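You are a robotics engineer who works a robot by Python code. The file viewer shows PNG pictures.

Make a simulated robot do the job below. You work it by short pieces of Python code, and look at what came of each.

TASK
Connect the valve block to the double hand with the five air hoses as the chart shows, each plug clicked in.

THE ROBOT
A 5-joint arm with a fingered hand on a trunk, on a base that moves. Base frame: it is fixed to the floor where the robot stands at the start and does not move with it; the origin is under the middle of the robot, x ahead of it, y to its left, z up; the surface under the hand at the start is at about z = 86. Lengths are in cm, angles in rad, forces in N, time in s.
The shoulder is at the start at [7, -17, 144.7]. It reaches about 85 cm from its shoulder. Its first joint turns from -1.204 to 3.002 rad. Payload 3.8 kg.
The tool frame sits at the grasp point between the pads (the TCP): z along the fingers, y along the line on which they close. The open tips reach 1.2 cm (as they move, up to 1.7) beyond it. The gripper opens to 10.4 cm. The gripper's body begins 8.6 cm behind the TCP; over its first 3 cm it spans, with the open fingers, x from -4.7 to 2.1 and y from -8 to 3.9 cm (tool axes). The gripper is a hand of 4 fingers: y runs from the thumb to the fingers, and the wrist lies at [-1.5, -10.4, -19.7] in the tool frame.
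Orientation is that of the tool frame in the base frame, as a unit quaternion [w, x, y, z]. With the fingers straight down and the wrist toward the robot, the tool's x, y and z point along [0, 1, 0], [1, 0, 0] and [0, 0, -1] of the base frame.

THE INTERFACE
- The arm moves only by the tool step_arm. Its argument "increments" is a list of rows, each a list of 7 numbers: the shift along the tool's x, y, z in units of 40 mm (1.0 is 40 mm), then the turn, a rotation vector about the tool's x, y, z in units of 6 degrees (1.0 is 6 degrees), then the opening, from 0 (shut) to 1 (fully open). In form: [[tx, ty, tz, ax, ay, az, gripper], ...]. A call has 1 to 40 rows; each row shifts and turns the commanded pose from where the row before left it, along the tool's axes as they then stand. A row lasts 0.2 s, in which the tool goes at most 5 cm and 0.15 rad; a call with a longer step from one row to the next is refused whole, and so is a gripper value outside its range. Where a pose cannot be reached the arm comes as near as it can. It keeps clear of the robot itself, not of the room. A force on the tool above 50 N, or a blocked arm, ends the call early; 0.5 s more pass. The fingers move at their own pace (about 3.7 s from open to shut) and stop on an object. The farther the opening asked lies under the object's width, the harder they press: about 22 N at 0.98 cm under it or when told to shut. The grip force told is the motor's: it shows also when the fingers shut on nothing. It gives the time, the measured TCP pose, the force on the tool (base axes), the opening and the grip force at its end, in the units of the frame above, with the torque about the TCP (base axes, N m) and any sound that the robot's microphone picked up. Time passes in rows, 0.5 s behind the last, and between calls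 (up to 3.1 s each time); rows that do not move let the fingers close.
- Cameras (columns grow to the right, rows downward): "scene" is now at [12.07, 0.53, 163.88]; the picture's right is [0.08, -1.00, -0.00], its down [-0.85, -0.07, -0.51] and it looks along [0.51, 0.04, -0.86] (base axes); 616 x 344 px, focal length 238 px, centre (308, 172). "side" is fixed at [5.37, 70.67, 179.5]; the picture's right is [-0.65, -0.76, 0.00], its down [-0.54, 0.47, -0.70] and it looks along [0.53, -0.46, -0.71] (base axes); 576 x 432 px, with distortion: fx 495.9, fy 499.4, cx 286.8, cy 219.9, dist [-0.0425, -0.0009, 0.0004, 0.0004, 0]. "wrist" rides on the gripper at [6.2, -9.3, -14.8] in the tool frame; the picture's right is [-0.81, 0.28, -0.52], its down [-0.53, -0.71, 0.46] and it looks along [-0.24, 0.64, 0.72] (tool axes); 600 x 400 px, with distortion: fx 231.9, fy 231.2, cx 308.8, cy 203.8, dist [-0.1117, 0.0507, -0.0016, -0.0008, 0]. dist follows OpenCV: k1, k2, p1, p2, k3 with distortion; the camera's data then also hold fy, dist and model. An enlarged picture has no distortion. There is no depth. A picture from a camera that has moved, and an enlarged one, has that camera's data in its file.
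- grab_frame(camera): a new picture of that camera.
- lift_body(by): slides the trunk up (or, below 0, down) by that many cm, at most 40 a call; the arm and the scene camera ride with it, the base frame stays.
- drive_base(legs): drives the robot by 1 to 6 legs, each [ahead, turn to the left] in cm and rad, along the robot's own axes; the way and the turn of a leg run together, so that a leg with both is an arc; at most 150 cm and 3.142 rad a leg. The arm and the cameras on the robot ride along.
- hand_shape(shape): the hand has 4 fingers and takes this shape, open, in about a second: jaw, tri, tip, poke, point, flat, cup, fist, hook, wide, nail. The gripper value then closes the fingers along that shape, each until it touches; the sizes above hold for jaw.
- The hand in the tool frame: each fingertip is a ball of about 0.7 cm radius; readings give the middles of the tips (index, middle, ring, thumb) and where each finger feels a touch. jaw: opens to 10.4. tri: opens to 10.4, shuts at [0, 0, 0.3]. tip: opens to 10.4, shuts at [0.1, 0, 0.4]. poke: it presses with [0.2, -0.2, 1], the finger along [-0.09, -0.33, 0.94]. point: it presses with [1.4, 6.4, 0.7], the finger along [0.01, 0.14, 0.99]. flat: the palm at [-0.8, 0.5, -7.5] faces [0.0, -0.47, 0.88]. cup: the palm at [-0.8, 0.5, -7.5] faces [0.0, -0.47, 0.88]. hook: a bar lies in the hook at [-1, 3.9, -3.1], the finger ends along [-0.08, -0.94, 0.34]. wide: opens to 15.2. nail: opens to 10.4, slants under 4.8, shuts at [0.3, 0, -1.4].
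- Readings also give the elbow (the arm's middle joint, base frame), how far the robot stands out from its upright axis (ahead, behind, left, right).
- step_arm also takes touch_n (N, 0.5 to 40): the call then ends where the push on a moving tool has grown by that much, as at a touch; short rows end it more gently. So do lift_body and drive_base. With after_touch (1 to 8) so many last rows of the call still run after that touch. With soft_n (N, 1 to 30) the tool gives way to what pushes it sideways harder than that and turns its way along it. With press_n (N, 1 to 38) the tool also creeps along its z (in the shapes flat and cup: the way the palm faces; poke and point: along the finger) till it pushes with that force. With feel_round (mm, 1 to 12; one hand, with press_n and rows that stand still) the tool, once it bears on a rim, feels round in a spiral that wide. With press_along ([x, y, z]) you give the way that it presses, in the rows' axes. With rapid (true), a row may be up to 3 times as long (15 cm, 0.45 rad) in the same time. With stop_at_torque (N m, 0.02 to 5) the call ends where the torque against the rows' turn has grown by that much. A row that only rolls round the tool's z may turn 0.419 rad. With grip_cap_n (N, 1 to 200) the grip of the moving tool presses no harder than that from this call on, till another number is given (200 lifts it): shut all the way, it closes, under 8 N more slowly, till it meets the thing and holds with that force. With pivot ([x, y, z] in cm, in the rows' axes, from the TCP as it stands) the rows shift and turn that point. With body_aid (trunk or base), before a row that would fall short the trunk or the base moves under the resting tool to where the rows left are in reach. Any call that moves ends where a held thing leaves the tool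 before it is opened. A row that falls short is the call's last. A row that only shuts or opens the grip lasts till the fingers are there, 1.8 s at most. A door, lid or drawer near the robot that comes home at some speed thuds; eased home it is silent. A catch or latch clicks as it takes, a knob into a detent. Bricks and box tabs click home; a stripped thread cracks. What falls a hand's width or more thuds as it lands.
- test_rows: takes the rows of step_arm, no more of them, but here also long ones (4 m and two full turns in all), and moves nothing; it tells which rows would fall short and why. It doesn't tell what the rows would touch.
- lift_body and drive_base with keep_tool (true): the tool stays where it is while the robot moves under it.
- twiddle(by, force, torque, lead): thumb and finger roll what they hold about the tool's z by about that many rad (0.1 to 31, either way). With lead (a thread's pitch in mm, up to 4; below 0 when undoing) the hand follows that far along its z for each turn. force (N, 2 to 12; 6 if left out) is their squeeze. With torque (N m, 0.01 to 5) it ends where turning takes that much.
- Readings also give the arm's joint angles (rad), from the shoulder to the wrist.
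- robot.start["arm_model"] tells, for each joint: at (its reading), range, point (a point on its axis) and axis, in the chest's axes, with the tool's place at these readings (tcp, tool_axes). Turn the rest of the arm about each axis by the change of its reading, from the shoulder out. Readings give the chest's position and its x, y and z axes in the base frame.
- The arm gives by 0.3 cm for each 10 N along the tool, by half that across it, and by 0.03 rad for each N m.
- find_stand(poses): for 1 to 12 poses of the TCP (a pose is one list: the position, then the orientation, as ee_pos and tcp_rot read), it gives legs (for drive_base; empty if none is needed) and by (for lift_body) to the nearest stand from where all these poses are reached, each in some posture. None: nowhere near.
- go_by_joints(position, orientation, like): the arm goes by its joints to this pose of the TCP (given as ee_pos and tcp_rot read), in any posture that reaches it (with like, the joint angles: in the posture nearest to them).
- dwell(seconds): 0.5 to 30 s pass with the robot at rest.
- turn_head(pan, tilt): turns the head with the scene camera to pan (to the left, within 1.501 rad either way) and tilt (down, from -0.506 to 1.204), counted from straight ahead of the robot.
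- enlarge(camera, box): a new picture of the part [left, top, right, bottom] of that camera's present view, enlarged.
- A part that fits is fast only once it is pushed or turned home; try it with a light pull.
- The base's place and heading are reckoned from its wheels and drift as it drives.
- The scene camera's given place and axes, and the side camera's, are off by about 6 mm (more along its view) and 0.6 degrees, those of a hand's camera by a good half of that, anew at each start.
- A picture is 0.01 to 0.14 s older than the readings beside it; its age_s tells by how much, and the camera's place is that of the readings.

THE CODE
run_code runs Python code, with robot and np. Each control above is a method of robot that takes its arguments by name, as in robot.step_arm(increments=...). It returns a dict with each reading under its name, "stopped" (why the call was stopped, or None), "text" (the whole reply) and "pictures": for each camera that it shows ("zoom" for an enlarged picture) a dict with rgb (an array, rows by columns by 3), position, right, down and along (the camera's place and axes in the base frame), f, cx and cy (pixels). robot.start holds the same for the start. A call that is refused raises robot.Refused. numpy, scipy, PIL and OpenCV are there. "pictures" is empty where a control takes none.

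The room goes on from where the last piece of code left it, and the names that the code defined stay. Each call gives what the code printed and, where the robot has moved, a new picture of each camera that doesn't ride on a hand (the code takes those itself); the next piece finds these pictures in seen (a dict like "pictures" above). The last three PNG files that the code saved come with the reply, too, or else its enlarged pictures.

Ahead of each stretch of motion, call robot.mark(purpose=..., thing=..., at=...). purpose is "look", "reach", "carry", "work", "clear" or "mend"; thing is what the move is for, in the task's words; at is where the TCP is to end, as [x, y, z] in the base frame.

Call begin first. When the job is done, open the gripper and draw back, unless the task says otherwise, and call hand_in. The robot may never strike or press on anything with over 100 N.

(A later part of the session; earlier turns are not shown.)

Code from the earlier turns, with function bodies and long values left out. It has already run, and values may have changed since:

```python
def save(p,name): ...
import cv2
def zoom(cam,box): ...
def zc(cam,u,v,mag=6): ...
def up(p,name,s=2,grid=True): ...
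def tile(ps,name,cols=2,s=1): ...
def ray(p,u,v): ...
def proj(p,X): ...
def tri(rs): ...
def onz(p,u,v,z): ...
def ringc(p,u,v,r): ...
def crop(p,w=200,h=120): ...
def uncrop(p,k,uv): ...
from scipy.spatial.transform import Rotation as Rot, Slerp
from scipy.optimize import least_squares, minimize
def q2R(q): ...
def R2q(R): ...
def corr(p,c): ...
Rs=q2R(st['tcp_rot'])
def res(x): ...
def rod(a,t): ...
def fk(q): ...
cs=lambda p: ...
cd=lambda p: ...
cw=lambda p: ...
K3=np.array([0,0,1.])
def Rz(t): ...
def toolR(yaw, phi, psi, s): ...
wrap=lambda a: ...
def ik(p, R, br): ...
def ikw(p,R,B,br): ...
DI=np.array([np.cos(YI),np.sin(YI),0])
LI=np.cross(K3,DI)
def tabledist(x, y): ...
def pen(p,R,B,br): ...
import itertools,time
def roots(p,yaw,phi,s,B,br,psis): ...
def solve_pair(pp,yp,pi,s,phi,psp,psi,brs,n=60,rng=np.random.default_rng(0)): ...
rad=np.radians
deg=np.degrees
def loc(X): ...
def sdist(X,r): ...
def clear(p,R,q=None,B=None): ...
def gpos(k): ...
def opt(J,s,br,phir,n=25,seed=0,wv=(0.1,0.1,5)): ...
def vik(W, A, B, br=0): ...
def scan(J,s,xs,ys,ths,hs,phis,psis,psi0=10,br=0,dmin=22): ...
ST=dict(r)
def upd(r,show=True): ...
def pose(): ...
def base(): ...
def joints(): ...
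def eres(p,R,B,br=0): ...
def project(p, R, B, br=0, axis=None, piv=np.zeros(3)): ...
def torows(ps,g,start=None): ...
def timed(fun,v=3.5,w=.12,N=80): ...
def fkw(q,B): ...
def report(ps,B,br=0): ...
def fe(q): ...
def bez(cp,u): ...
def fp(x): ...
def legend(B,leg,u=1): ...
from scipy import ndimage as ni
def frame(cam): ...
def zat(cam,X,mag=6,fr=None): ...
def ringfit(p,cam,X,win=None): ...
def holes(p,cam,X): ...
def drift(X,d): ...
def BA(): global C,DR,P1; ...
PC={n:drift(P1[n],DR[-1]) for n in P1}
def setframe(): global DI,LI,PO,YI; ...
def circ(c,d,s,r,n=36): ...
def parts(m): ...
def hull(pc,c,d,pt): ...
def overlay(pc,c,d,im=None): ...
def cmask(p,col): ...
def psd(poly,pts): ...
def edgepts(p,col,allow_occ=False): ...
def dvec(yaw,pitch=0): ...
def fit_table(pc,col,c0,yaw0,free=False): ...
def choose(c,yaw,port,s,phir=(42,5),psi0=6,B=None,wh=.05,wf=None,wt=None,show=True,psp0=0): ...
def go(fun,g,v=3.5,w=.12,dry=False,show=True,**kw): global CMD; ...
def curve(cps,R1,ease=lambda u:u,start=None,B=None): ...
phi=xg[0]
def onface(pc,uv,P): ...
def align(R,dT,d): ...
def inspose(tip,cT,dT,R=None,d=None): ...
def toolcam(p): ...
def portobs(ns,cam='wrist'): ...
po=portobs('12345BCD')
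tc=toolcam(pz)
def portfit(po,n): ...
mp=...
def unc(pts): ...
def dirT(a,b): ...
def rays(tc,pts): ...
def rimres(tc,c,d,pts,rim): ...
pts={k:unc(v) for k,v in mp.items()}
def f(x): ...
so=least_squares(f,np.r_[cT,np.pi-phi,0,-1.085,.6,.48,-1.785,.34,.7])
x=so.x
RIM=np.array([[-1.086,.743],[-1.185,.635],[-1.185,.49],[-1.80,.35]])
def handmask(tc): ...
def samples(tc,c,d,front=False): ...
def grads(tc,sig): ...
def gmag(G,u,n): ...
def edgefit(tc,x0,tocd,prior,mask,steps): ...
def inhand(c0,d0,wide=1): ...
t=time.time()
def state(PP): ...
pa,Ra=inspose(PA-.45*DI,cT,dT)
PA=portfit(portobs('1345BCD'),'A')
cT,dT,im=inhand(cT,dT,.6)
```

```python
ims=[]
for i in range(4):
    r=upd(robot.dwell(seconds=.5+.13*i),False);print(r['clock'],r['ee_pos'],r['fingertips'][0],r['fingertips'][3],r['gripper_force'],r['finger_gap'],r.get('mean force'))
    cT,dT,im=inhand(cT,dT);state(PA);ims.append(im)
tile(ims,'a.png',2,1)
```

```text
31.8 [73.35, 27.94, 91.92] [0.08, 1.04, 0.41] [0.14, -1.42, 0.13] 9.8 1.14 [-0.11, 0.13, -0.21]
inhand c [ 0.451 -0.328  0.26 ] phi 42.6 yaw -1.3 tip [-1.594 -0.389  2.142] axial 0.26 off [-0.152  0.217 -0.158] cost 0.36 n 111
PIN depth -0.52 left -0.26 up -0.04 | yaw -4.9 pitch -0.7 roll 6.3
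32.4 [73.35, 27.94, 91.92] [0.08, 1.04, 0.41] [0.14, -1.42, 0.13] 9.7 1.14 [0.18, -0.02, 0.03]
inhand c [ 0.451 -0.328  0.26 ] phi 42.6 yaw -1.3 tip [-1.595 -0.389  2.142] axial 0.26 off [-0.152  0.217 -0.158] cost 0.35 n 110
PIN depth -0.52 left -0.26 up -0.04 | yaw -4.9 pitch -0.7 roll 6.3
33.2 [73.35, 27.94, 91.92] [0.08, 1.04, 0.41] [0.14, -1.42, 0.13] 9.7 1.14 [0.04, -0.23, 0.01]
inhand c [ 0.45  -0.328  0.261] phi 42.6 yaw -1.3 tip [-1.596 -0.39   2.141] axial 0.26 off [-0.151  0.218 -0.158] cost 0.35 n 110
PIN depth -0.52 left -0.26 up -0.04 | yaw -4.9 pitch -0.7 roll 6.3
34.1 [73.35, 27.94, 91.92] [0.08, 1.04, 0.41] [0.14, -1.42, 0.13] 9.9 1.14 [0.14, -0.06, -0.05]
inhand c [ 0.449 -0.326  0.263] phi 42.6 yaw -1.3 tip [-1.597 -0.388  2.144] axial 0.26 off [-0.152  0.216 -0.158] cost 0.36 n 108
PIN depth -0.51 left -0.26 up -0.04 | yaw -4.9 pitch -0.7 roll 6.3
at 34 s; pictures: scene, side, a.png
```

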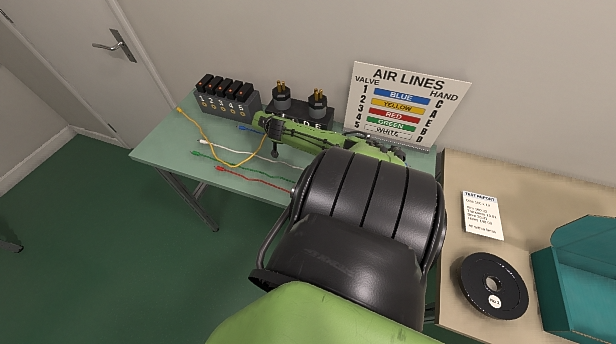

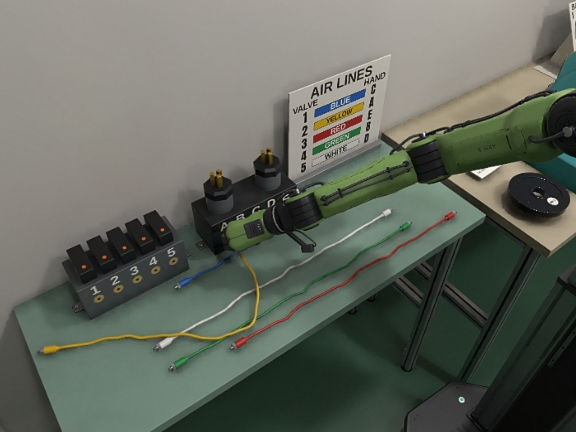

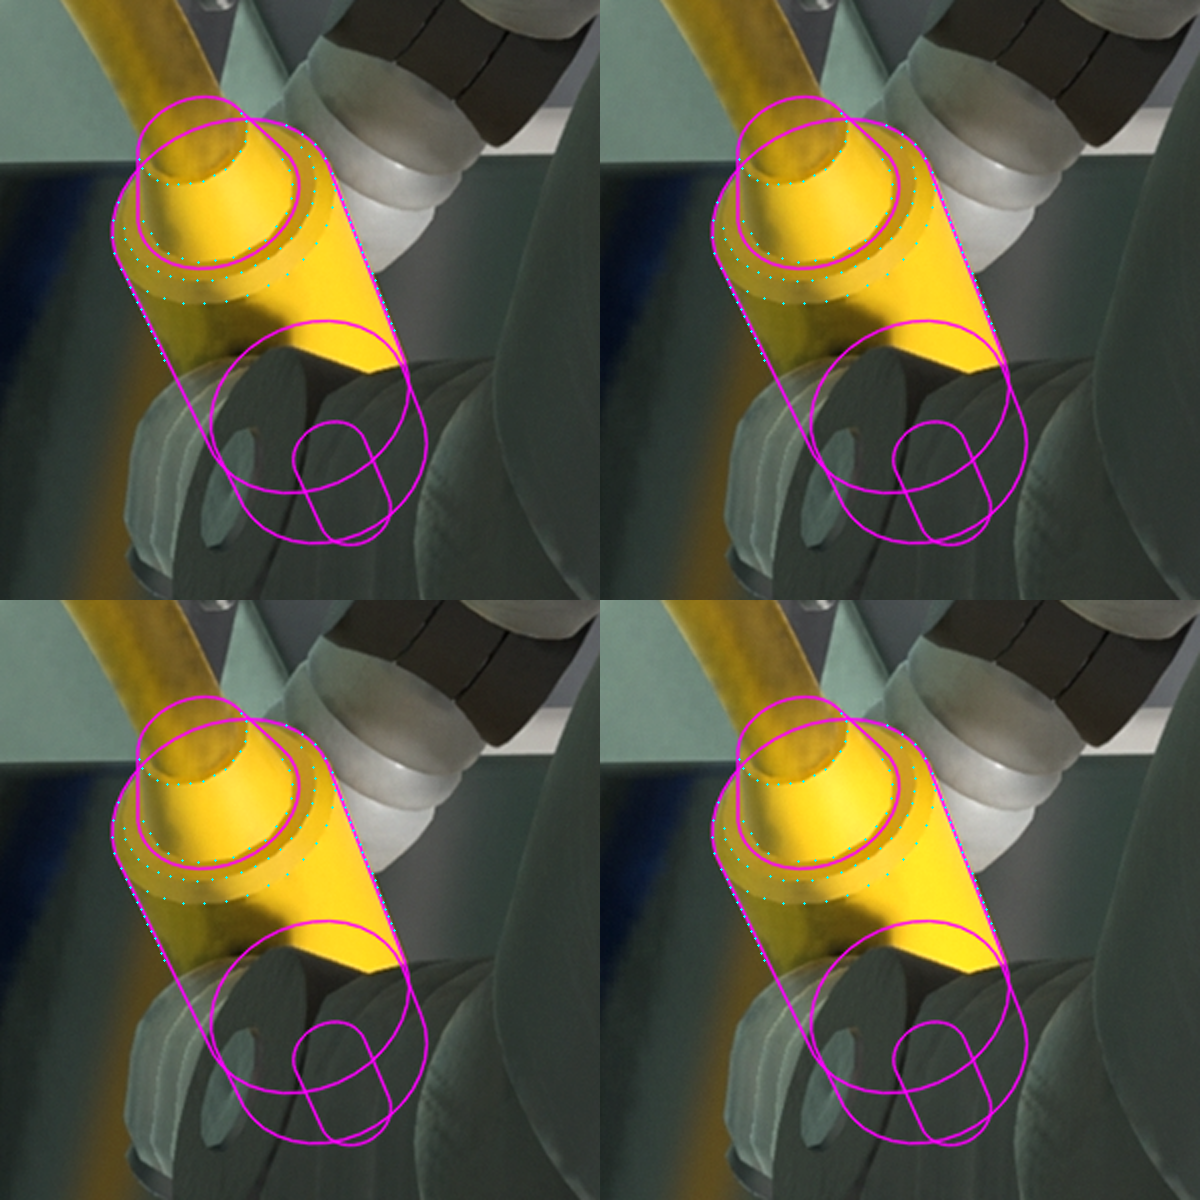

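```python
print(toolcam(frame('wrist'))['position'])
w0=robot.start['pictures']['wrist'];RM=Rs.T@np.c_[w0['right'],w0['down'],w0['along']];RM=Rot.from_matrix(RM).as_matrix();TM=np.array([6.2,-9.3,-14.8])
_pc={}
def pose():
    if _pc.get('t')!=ST['clock']:
        f=frame('wrist');R=Rot.from_matrix(np.c_[f['right'],f['down'],f['along']]@RM.T).as_matrix();_pc.update(t=ST['clock'],v=(np.array(f['position'])-R@TM,R))
    return _pc['v'][0].copy(),_pc['v'][1].copy()
print(pose()[0],ST['ee_pos'],deg(Rot.from_matrix(pose()[1]@q2R(ST['tcp_rot']).T).as_rotvec()))
def handmask(tc):
    m=np.zeros(tc['rgb'].shape[:2],'uint8');u=proj(tc,np.array([.03,-1.48,.15]))
    poly=u+np.array([[-68,-12],[-55,-48],[-20,-66],[12,-74],[55,-66],[110,-68],[135,-170],[330,-300],[330,300],[-75,300],[-75,40]])
    cv2.fillPoly(m,[poly.astype('int32')],1);return m>0
def inhand(c0,d0,wide=1):
    tc=toolcam(zc('wrist',305,250));mid=np.array([.1,-.2,.3])
    m=handmask(tc);r0=c0-1.2*d0
    tocd=lambda x:(x[:3]+1.2*dirT(x[3],x[4]),dirT(x[3],x[4]))
    def prior(x):
        c,d=tocd(x);e=mid-c;e=e-(e@d)*d;return np.r_[[e[1]/.08]*6]
    x,E,cost=edgefit(tc,np.r_[r0,np.arctan2(d0[2],d0[0]),np.arcsin(d0[1])],tocd,prior,m,np.array([.13,.03,.2,.07,.05])*wide)
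    c,d=tocd(x);e=mid-c
    print('inhand c',c,'phi %.1f yaw %.1f'%(deg(np.arctan2(d[2],abs(d[0]))),deg(x[4])),'tip',c+2.78*d,'axial %.2f'%(e@d),'off',e-(e@d)*d,'cost %.2f n %d'%(cost,len(E)))
    im=overlay(tc,c,d,np.clip(tc['rgb'].astype(float)*1.2,0,255));im=cv2.resize(im[40:340,150:450],None,fx=2,fy=2,interpolation=cv2.INTER_CUBIC)
    for u in E: cv2.circle(im,tuple(((u-[150,40])*2+.5).round().astype(int).tolist()),1,(0,255,255),-1)
    return c,d,im
PA=portfit(portobs('1345BCD'),'A');cT,dT,im=inhand(np.array([.35,-.2,.1]),dT);s=state(PA)
pa,Ra=inspose(PA-.4*DI,cT,dT);pb,Rb=inspose(PA+1.1*DI,cT,dT)
print(pa,pb,deg(np.arcsin(Ra[2,1])),deg(np.arcsin(Rb[2,1])));tile([im],'a.png',1,1)
```

```text
[  6.353  -9.245 -14.766]
[73.279 27.918 91.807] [73.35, 27.94, 91.92] [-0.14  -0.154  0.2  ]
1 left 0.52 up -0.20 1.25 | 3 left 0.41 up -0.16 1.21 | 4 left 0.34 up -0.15 1.19 | 5 left 0.28 up -0.13 1.24 | B left 0.07 up -0.06 1.21 | C left 0.02 up -0.04 1.2 | 
portfit [-0.197  0.026 -0.011  0.051 -0.195] sd [0.022 0.005 0.009] cost 0.5
inhand c [ 0.337 -0.301  0.198] phi 42.6 yaw -1.7 tip [-1.708 -0.383  2.08 ] axial 0.24 off [-0.06   0.108 -0.061] cost 0.19 n 113
PIN depth -0.55 left -0.29 up -0.03 | yaw -5.1 pitch -0.6 roll 6.1
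[73.389 27.942 91.818] [74.88  27.777 91.825] 8.792603526227035 10.494389659867059
at 34 s; pictures: a.png
```

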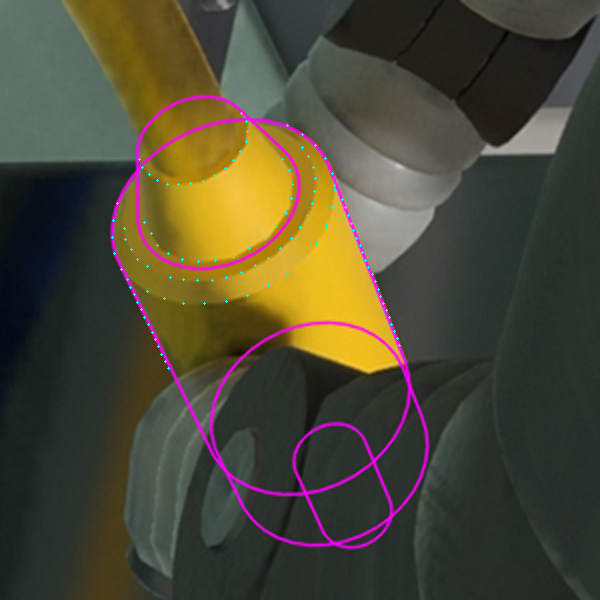

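```python
robot.mark(purpose='work',thing='yellow air hose, plug into port A',at=pb.round(1).tolist())
pa,Ra=inspose(PA-.25*DI,cT,dT)
r=go(curve([pa],Ra),0,v=.4,w=.05,show=False)
PA=portfit(portobs('1345BCD'),'A');cT,dT,im=inhand(cT,dT);s=state(PA);tile([im,zc('side',55,350)],'a.png',2,1)
```

```text
rows 5 qmin [-0.062  0.819  1.194 -0.475  0.128] qmax [-0.026  0.84   1.218 -0.339  0.138] dq 0.05 hand clr 2.81 arm clr 10.4 e 0.0
err [ 0.158 -0.03   0.088] [-0.046 -0.06  -0.094] None
1 left 0.48 up -0.10 1.34 | 3 left 0.33 up -0.05 1.29 | 4 left 0.28 up -0.04 1.22 | 5 left 0.22 up -0.02 1.22 | B left 0.01 up 0.06 1.22 | 
portfit [-0.158 -0.036  0.088  0.091 -0.21 ] sd [0.044 0.02  0.015] cost 0.5
inhand c [ 0.288 -0.322  0.171] phi 42.1 yaw 0.8 tip [-1.775 -0.281  2.035] axial 0.23 off [-0.019  0.118 -0.024] cost 0.18 n 113
PIN depth -0.11 left 0.13 up 0.09 | yaw 2.3 pitch 1.0 roll 8.9
at 35 s; pictures: scene, side, a.png
```

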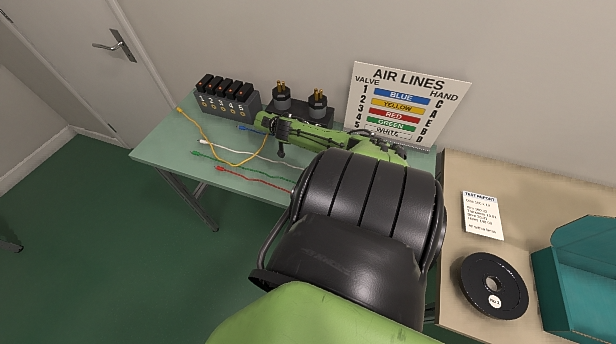

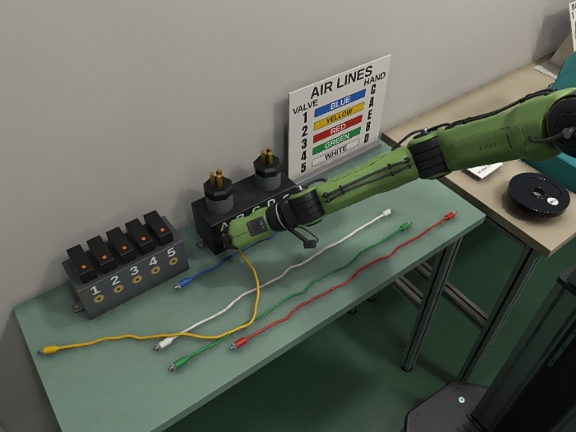

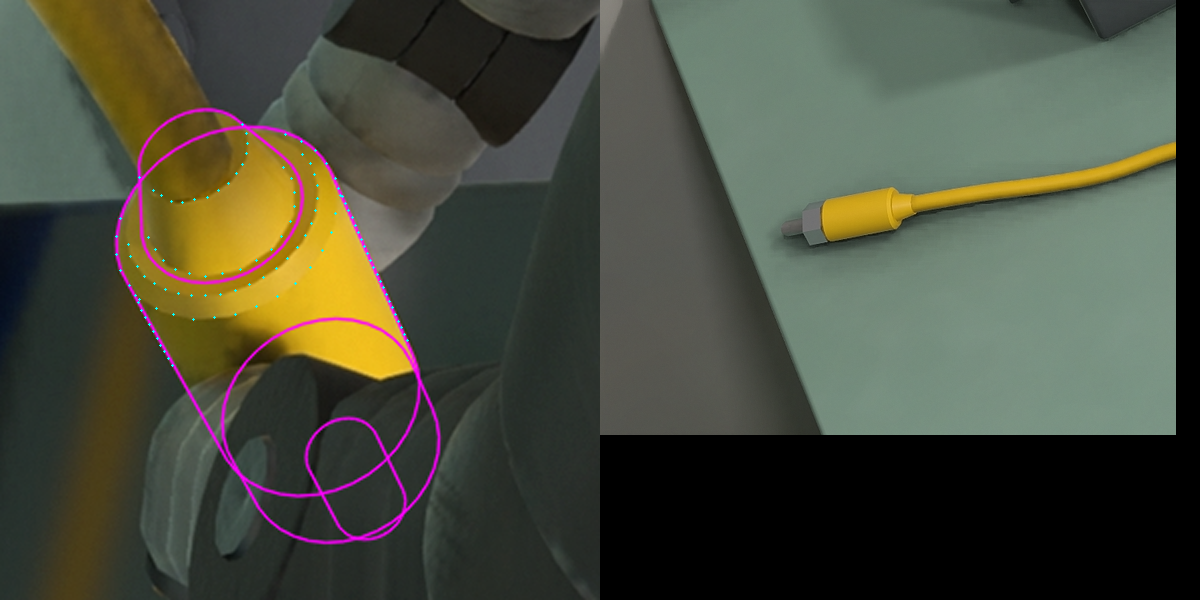

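```python
def shift(pts,g=0,v=.25,hold=0,**kw):
    # move the pin along a polyline of (depth,left,up) offsets, keeping the plug's direction
    p,R=pose();piv=cT+2.78*dT;t0=p+R@piv;d=R@dT;B=base();e0=eres(p,R,B)
    P=np.array([[0,0,0]]+list(pts),float);ps=[]
    start=project(t0,R,B,axis=d,piv=piv)
    for a,b in zip(P[:-1],P[1:]):
        n=max(1,int(np.ceil(np.linalg.norm(b-a)/v)))
        for i in range(1,n+1):
            o=a+(b-a)*i/n;ps.append(project(t0+o[0]*DI+o[1]*LI+o[2]*K3,R,B,axis=d,piv=piv))
    ps+=[ps[-1]]*hold
    r=upd(robot.step_arm(increments=torows(ps,g,start=start),**kw),False);brief(r);return r
def brief(r):
    print(' ; '.join(l for l in r['text'].split('\n') if not l.startswith(('stands','chest','head pan','trunk tr','elbow','shape','joint','robot x','tcp_rot'))))
r=shift([[.1,-.11,-.07],[1.4,-.11,-.07]],touch_n=6)
PA=portfit(portobs('1345BCD'),'A');cT,dT,im=inhand(cT,dT);s=state(PA);tile([im,zc('wrist',305,260,4)],'a.png',2,1.3)
```

```text
clock: 37.2 ; ee_pos: [74.19, 27.89, 92.02] ; force: [-3.5, -0.3, -0.5] ; wrist_torque: [0.01, -0.02, -0.03] ; finger_gap: 0.91 ; gripper_force: 21.9 ; fingertips: [[0.16, 0.95, 0.45], [-0.84, -0.17, -5.87], [-2.43, -0.37, -6.56], [0.11, -1.34, 0.24]] ; touch: [[0.25, 0.61, 0.39], -, -, [0.17, -0.85, 0.31]] ; stopped in row 6: the force on the tool changed by as much as was asked; the commanded pose now lies on the row's line, as far along as the tool got
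1 left 0.54 up -0.00 1.3 | 3 left 0.40 up 0.04 1.25 | 4 left 0.34 up 0.06 1.28 | 5 left 0.26 up 0.08 1.28 | B left 0.06 up 0.15 1.25 | 
portfit [-0.148  0.016  0.18   0.097 -0.205] sd [0.043 0.02  0.015] cost 0.6
inhand c [ 0.396 -0.255  0.139] phi 40.7 yaw -3.1 tip [-1.708 -0.403  1.95 ] axial 0.33 off [-0.049  0.072 -0.051] cost 0.16 n 111
PIN depth 0.31 left -0.06 up 0.05 | yaw -1.7 pitch 1.6 roll 9.9
at 38 s; pictures: scene, side, a.png
```

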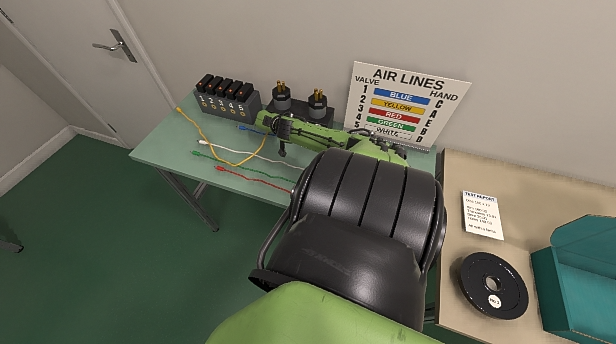

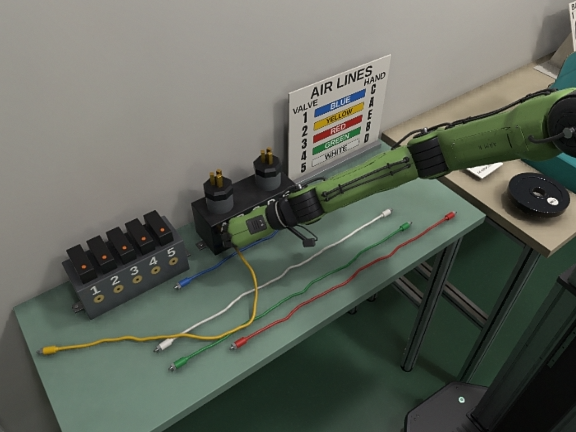

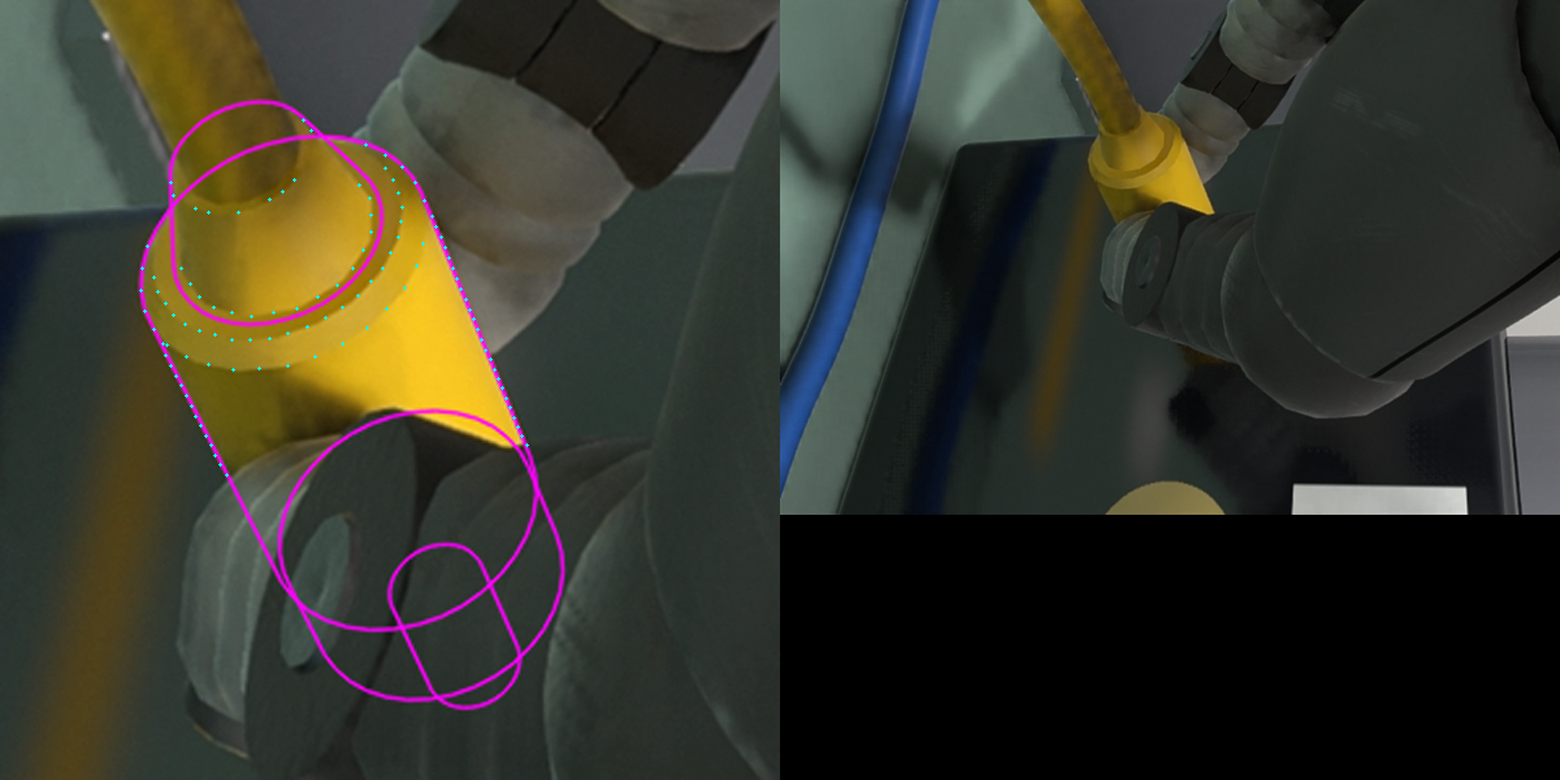

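```python
r=shift([[1.2,0,-.02]],v=.2,hold=2,touch_n=14)
PA=portfit(portobs('1345BCD'),'A');cT,dT,im=inhand(cT,dT);s=state(PA);tile([im,zc('wrist',305,260,4)],'a.png',2,1.3)
```

```text
clock: 40.4 ; ee_pos: [74.31, 28.04, 91.97] ; force: [-6.9, -0.4, 1.6] ; wrist_torque: [-0.01, 0.05, -0.02] ; finger_gap: 0.9 ; gripper_force: 22.5 ; fingertips: [[0.16, 0.95, 0.45], [-0.84, -0.17, -5.87], [-2.43, -0.37, -6.56], [0.33, -1.37, 0.14]] ; touch: [[0.19, 0.6, 0.39], -, -, [0.35, -0.86, 0.32]] ; stopped in row 8: the force on the tool changed by as much as was asked; the commanded pose now lies on the row's line, as far along as the tool got
1 left 0.91 up -0.18 1.3 | 3 left 0.76 up -0.14 1.2 | 4 left 0.67 up -0.12 1.18 | 5 left 0.57 up -0.10 1.21 | B left 0.19 up -0.03 1.27 | 
portfit [-0.344  0.066  0.063 -0.019 -0.228] sd [0.043 0.02  0.015] cost 0.8
inhand c [ 0.544 -0.212  0.157] phi 39.0 yaw -7.7 tip [-1.596 -0.583  1.892] axial 0.43 off [-0.113  0.069 -0.125] cost 0.21 n 111
PIN depth 0.43 left -0.04 up 0.03 | yaw -6.3 pitch 2.0 roll 11.1
at 40 s; pictures: scene, side, a.png
```

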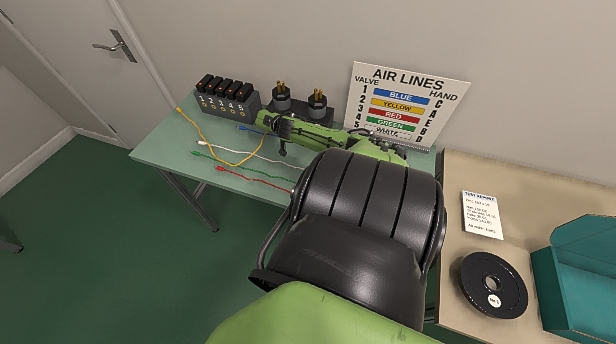

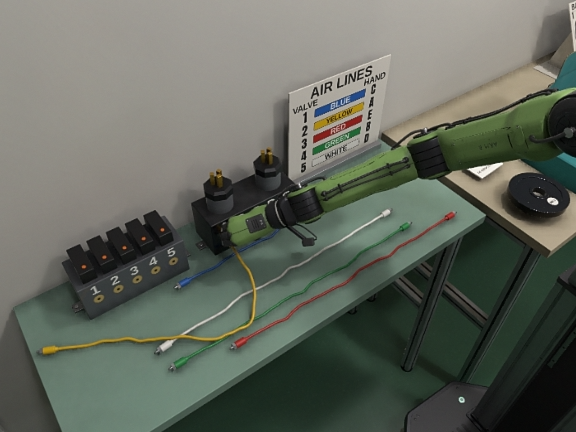

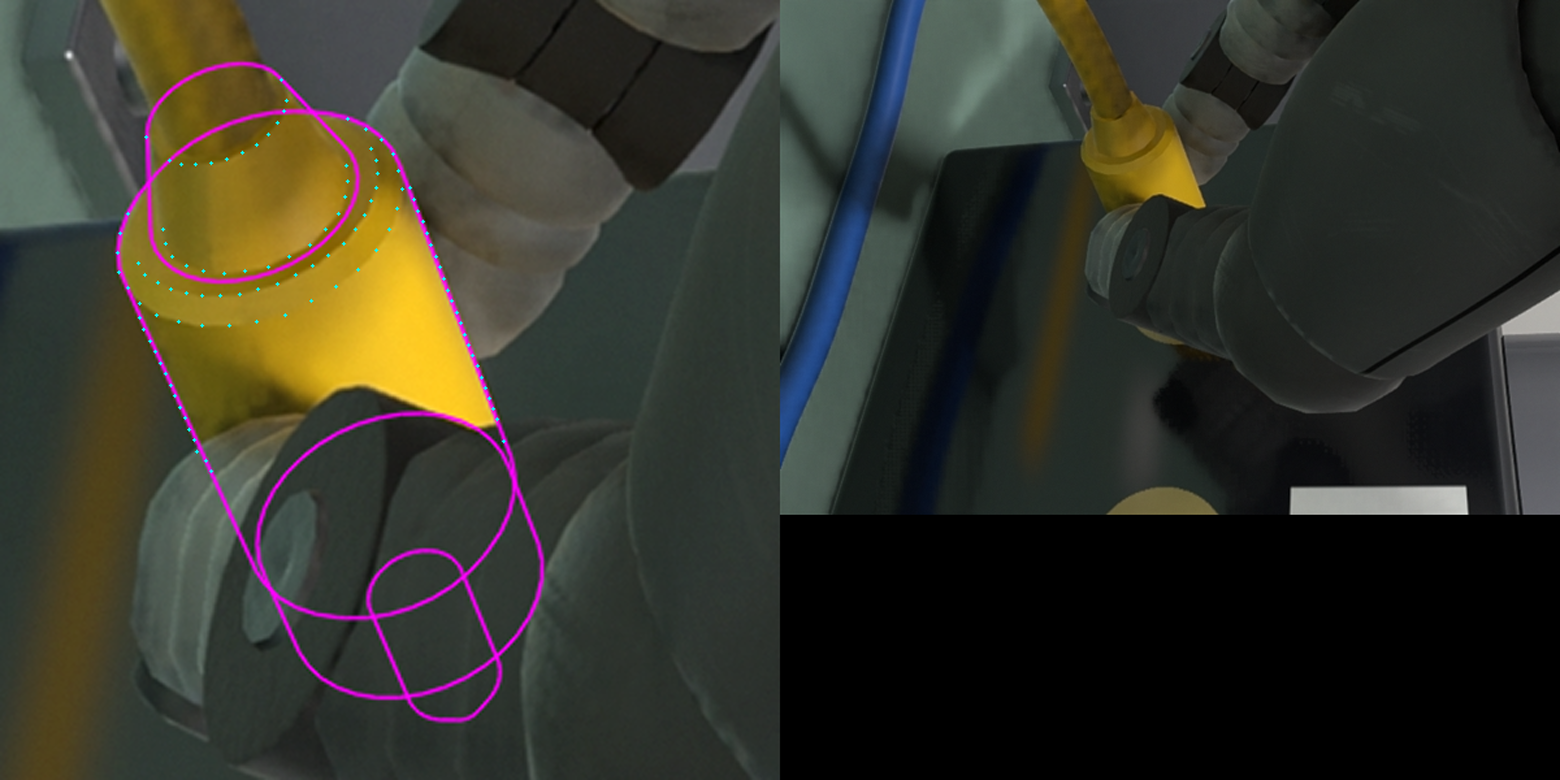

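```python
def swing(dyaw,dpitch,dd=0,n=5,hold=2,g=0,dl=0,du=0,**kw):
    p,R=pose();piv=cT+2.5*dT;t0=p+R@piv;d=R@dT;B=base()
    start=project(t0,R,B,axis=d,piv=piv);ps=[]
    for u in np.arange(1,n+1)/n:
        Q=Rz(rad(dyaw)*u)@rod(-LI,rad(dpitch)*u);ps.append(project(t0+u*(dd*DI+dl*LI+du*K3),Q@R,B,axis=Q@d,piv=piv))
    ps+=[ps[-1]]*hold
    if 'press_n' in kw: kw['press_along']=(ps[len(ps)//2][1].T@DI).tolist()
    r=upd(robot.step_arm(increments=torows(ps,g,start=start),**kw),False);brief(r);return r
def look(n,ns,name='a.png'):
    global PA,cT,dT,s
    PA=portfit(portobs(ns),n);cT,dT,im=inhand(cT,dT,1.2);s=state(PA);tile([im,zc('wrist',305,260,3)],name,2,1)
r=swing(9,-2,dd=.1);look('A','1345B')
```

```text
clock: 41.9 ; ee_pos: [74.63, 27.63, 92.2] ; force: [-9.3, -1.2, 1.4] ; mean force: [-8.8, -1.13, 1.12] ; wrist_torque: [-0.02, 0.04, -0.05] ; finger_gap: 0.9 ; gripper_force: 22.2 ; fingertips: [[0.16, 0.95, 0.45], [-0.84, -0.17, -5.87], [-2.43, -0.37, -6.56], [0.43, -1.33, 0.21]] ; touch: [[0.2, 0.65, 0.5], -, -, [0.43, -0.9, 0.29]]
1 left 0.72 up -0.02 1.41 | 3 left 0.57 up -0.02 1.28 | 4 left 0.45 up -0.01 1.23 | 5 left 0.37 up -0.00 1.27 | B left 0.12 up 0.01 1.22 | 
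portfit [-0.153  0.027  0.052  0.122 -0.026] sd [0.052 0.039 0.016] cost 0.4
inhand c [ 0.582 -0.154  0.209] phi 37.1 yaw -11.5 tip [-1.591 -0.709  1.852] axial 0.44 off [-0.138  0.042 -0.169] cost 0.32 n 106
PIN depth 0.52 left -0.00 up 0.03 | yaw -1.6 pitch 0.4 roll 19.5
at 42 s; pictures: scene, side, a.png
```

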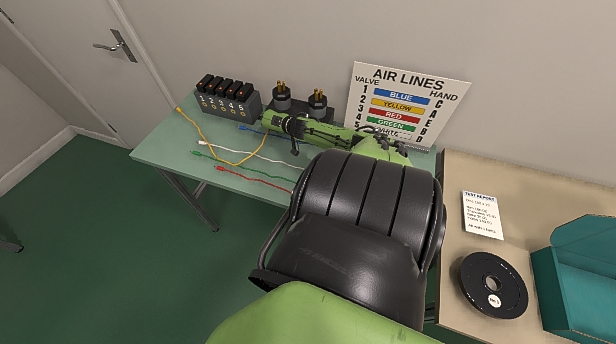

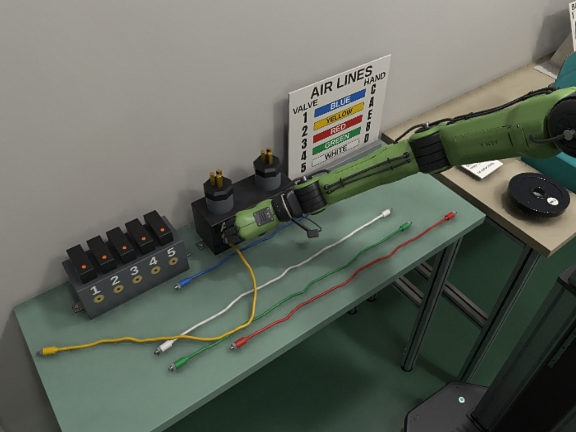

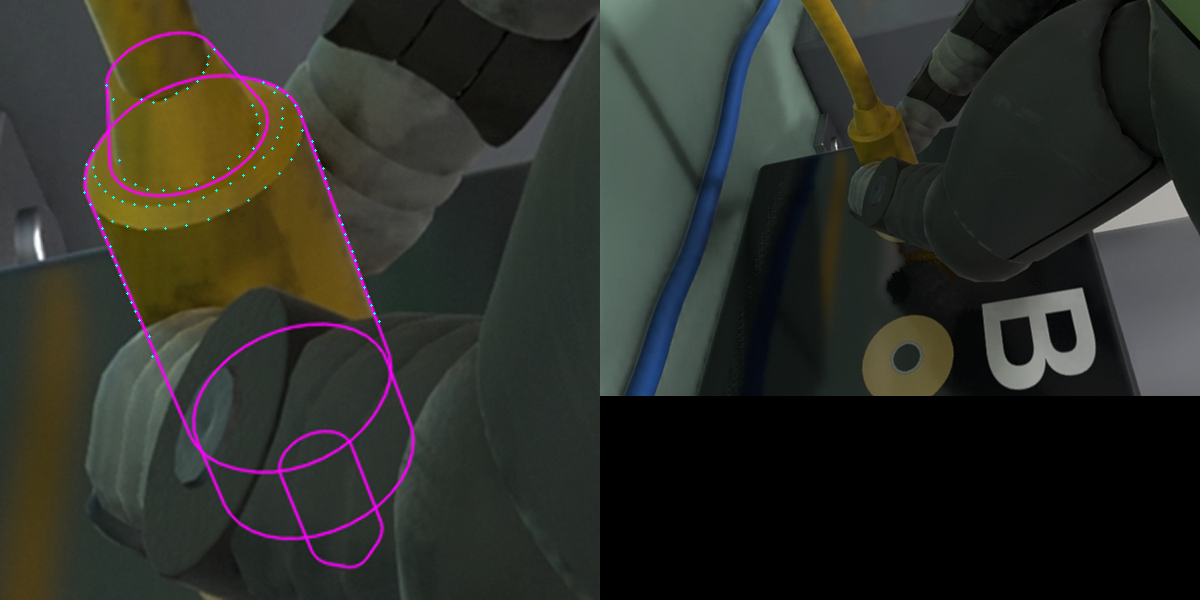

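```python
r=swing(4,-1,dd=.5,dl=-.08,du=.03,n=5,hold=3);look('A','1345B');print([k for k in r])
```

```text
clock: 43.6 ; ee_pos: [74.87, 27.4, 92.14] ; force: [-9.6, 1.3, 1.4] ; mean force: [-9.77, 0.86, 2.11] ; wrist_torque: [0.03, -0.03, 0.01] ; finger_gap: 0.9 ; gripper_force: 22.2 ; fingertips: [[0.09, 0.99, 0.4], [-0.84, -0.17, -5.87], [-2.43, -0.37, -6.56], [0.43, -1.33, 0.21]] ; touch: [[0.21, 0.55, 0.42], -, -, [0.45, -0.81, 0.28]] ; heard: snap
1 left 0.84 up 0.01 1.46 | 3 left 0.67 up 0.04 1.37 | 4 left 0.55 up 0.05 1.26 | 5 left 0.46 up 0.07 1.21 | B left 0.16 up 0.12 1.21 | 
portfit [-0.168  0.028  0.146  0.099 -0.147] sd [0.058 0.055 0.014] cost 0.4
inhand c [ 0.586 -0.135  0.188] phi 37.2 yaw -11.1 tip [-1.587 -0.67   1.837] axial 0.46 off [-0.127  0.023 -0.16 ] cost 0.37 n 113
PIN depth 0.87 left -0.07 up 0.04 | yaw 3.1 pitch -0.5 roll 25.4
['stopped', 'text', 'clock', 'ee_pos', 'tcp_rot', 'force', 'mean force', 'wrist_torque', 'finger_gap', 'gripper_force', 'shape', 'fingertips', 'touch', 'joint angles', 'elbow', "joints allow a turn about the tool's z of", 'trunk travel left (down, up)', 'robot x, y, heading', 'stands out', 'chest position', 'chest axes', 'head pan, tilt', 'heard', 'pictures']
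at 44 s; pictures: scene, side, a.png
```

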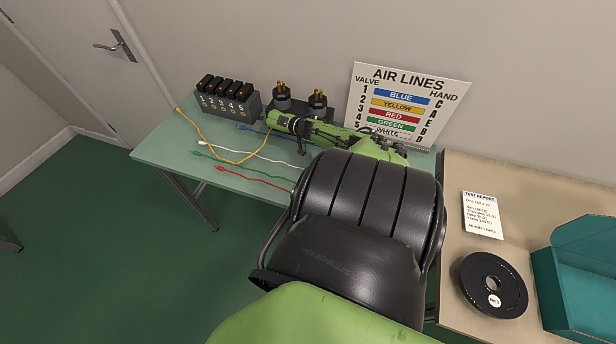

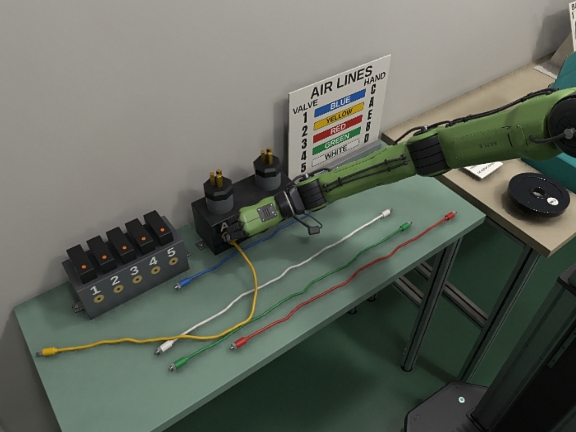

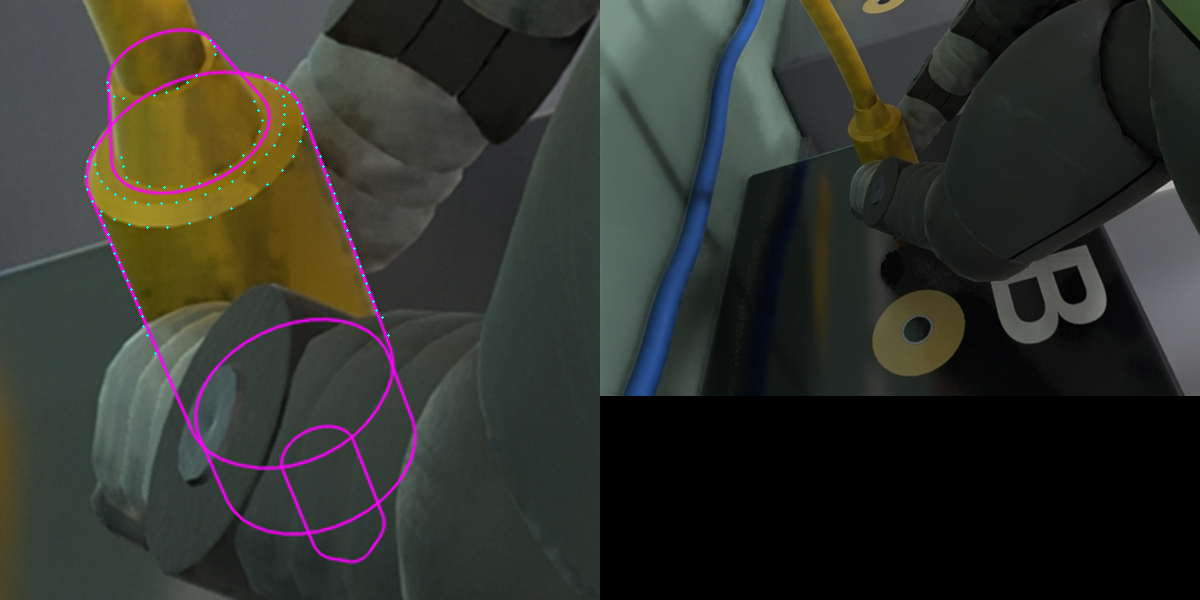

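```python
r=swing(-12,2,dd=-.75,dl=.1,n=5,hold=2);look('A','1345B')
```

```text
clock: 45.1 ; ee_pos: [74.72, 27.79, 92.12] ; force: [0.6, -2.8, 1.5] ; mean force: [0.52, -2.57, 1.97] ; wrist_torque: [0.05, -0.03, -0.01] ; finger_gap: 0.85 ; gripper_force: 21.8 ; fingertips: [[0.03, 0.94, 0.42], [-0.84, -0.17, -5.87], [-2.43, -0.37, -6.56], [0.06, -1.37, 0.3]] ; touch: [[0.2, 0.49, 0.38], -, -, [0.18, -0.88, 0.38]]
1 left 1.02 up -0.17 1.34 | 3 left 0.85 up -0.15 1.24 | 4 left 0.73 up -0.13 1.21 | 5 left 0.63 up -0.12 1.2 | B left 0.23 up -0.06 1.3 | 
portfit [-0.331  0.091  0.036  0.016 -0.168] sd [0.044 0.023 0.016] cost 0.7
inhand c [ 0.43  -0.267  0.261] phi 38.3 yaw -5.0 tip [-1.744 -0.51   1.978] axial 0.28 off [-0.114  0.091 -0.132] cost 0.18 n 105
PIN depth 0.89 left -0.05 up 0.04 | yaw -2.8 pitch 2.0 roll 13.3
at 45 s; pictures: scene, side, a.png
```

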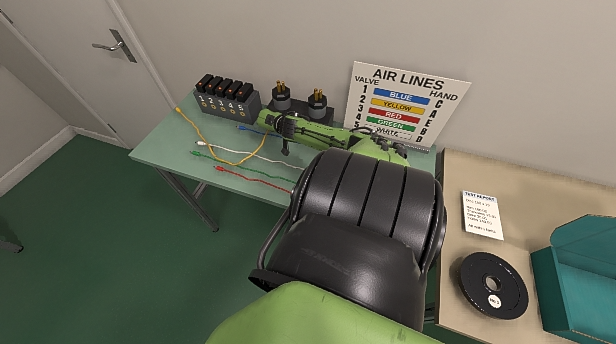

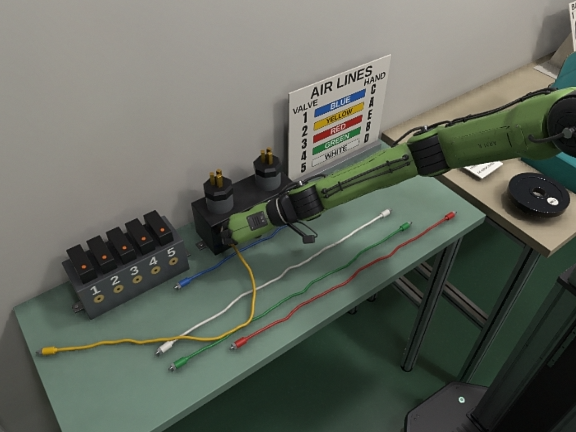

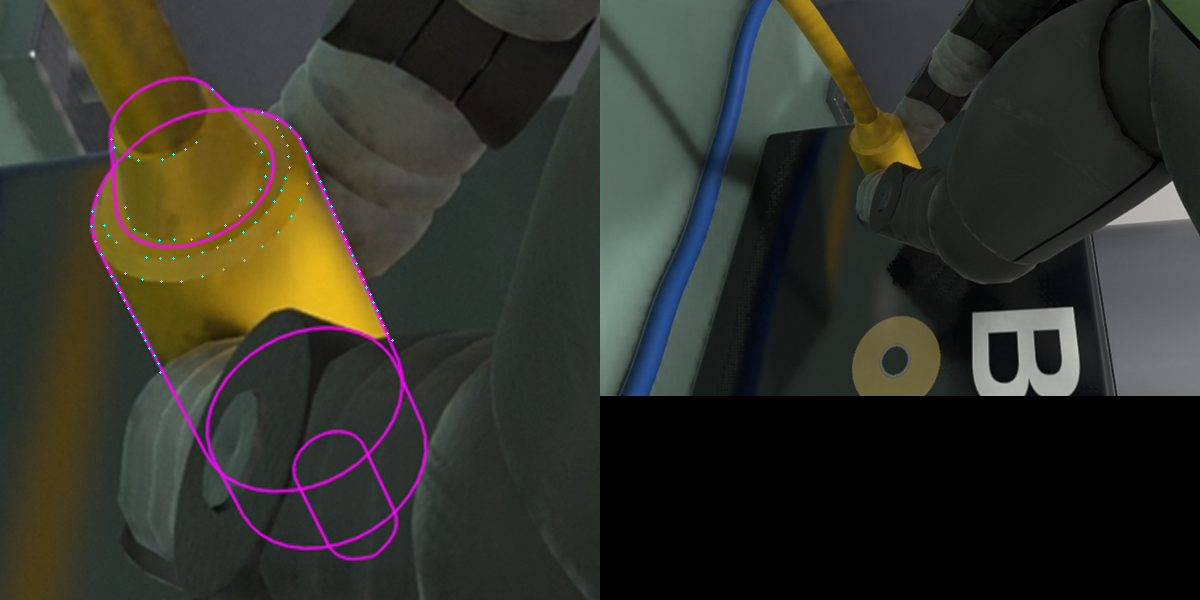

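```python
r=swing(0,0,dd=-.3,dl=-.08,du=.08,n=2,hold=2);look('A','1345B')
tile([zoom('side',[30,200,330,425])],'b.png',1,2)
```

```text
clock: 46.0 ; ee_pos: [74.58, 27.89, 91.87] ; force: [5.1, -2.1, 0.8] ; mean force: [4.99, -2.0, 2.05] ; wrist_torque: [-0.02, -0.05, -0.04] ; finger_gap: 0.84 ; gripper_force: 22.3 ; fingertips: [[0.03, 0.94, 0.42], [-0.84, -0.17, -5.87], [-2.43, -0.37, -6.56], [0.06, -1.37, 0.3]] ; touch: [[0.15, 0.6, 0.52], -, -, [0.27, -0.97, 0.45]]
1 left 0.74 up -0.16 1.33 | 3 left 0.61 up -0.13 1.25 | 4 left 0.52 up -0.10 1.25 | 5 left 0.44 up -0.08 1.23 | B left 0.15 up 0.01 1.28 | 
portfit [-0.247  0.047  0.074  0.028 -0.262] sd [0.045 0.023 0.016] cost 0.7
inhand c [ 0.359 -0.244  0.321] phi 37.2 yaw -2.7 tip [-1.854 -0.375  1.999] axial 0.19 off [-0.107  0.053 -0.136] cost 0.17 n 106
PIN depth 0.89 left -0.03 up 0.05 | yaw -0.9 pitch 3.8 roll 12.5
at 46 s; pictures: scene, side, a.png, b.png
```

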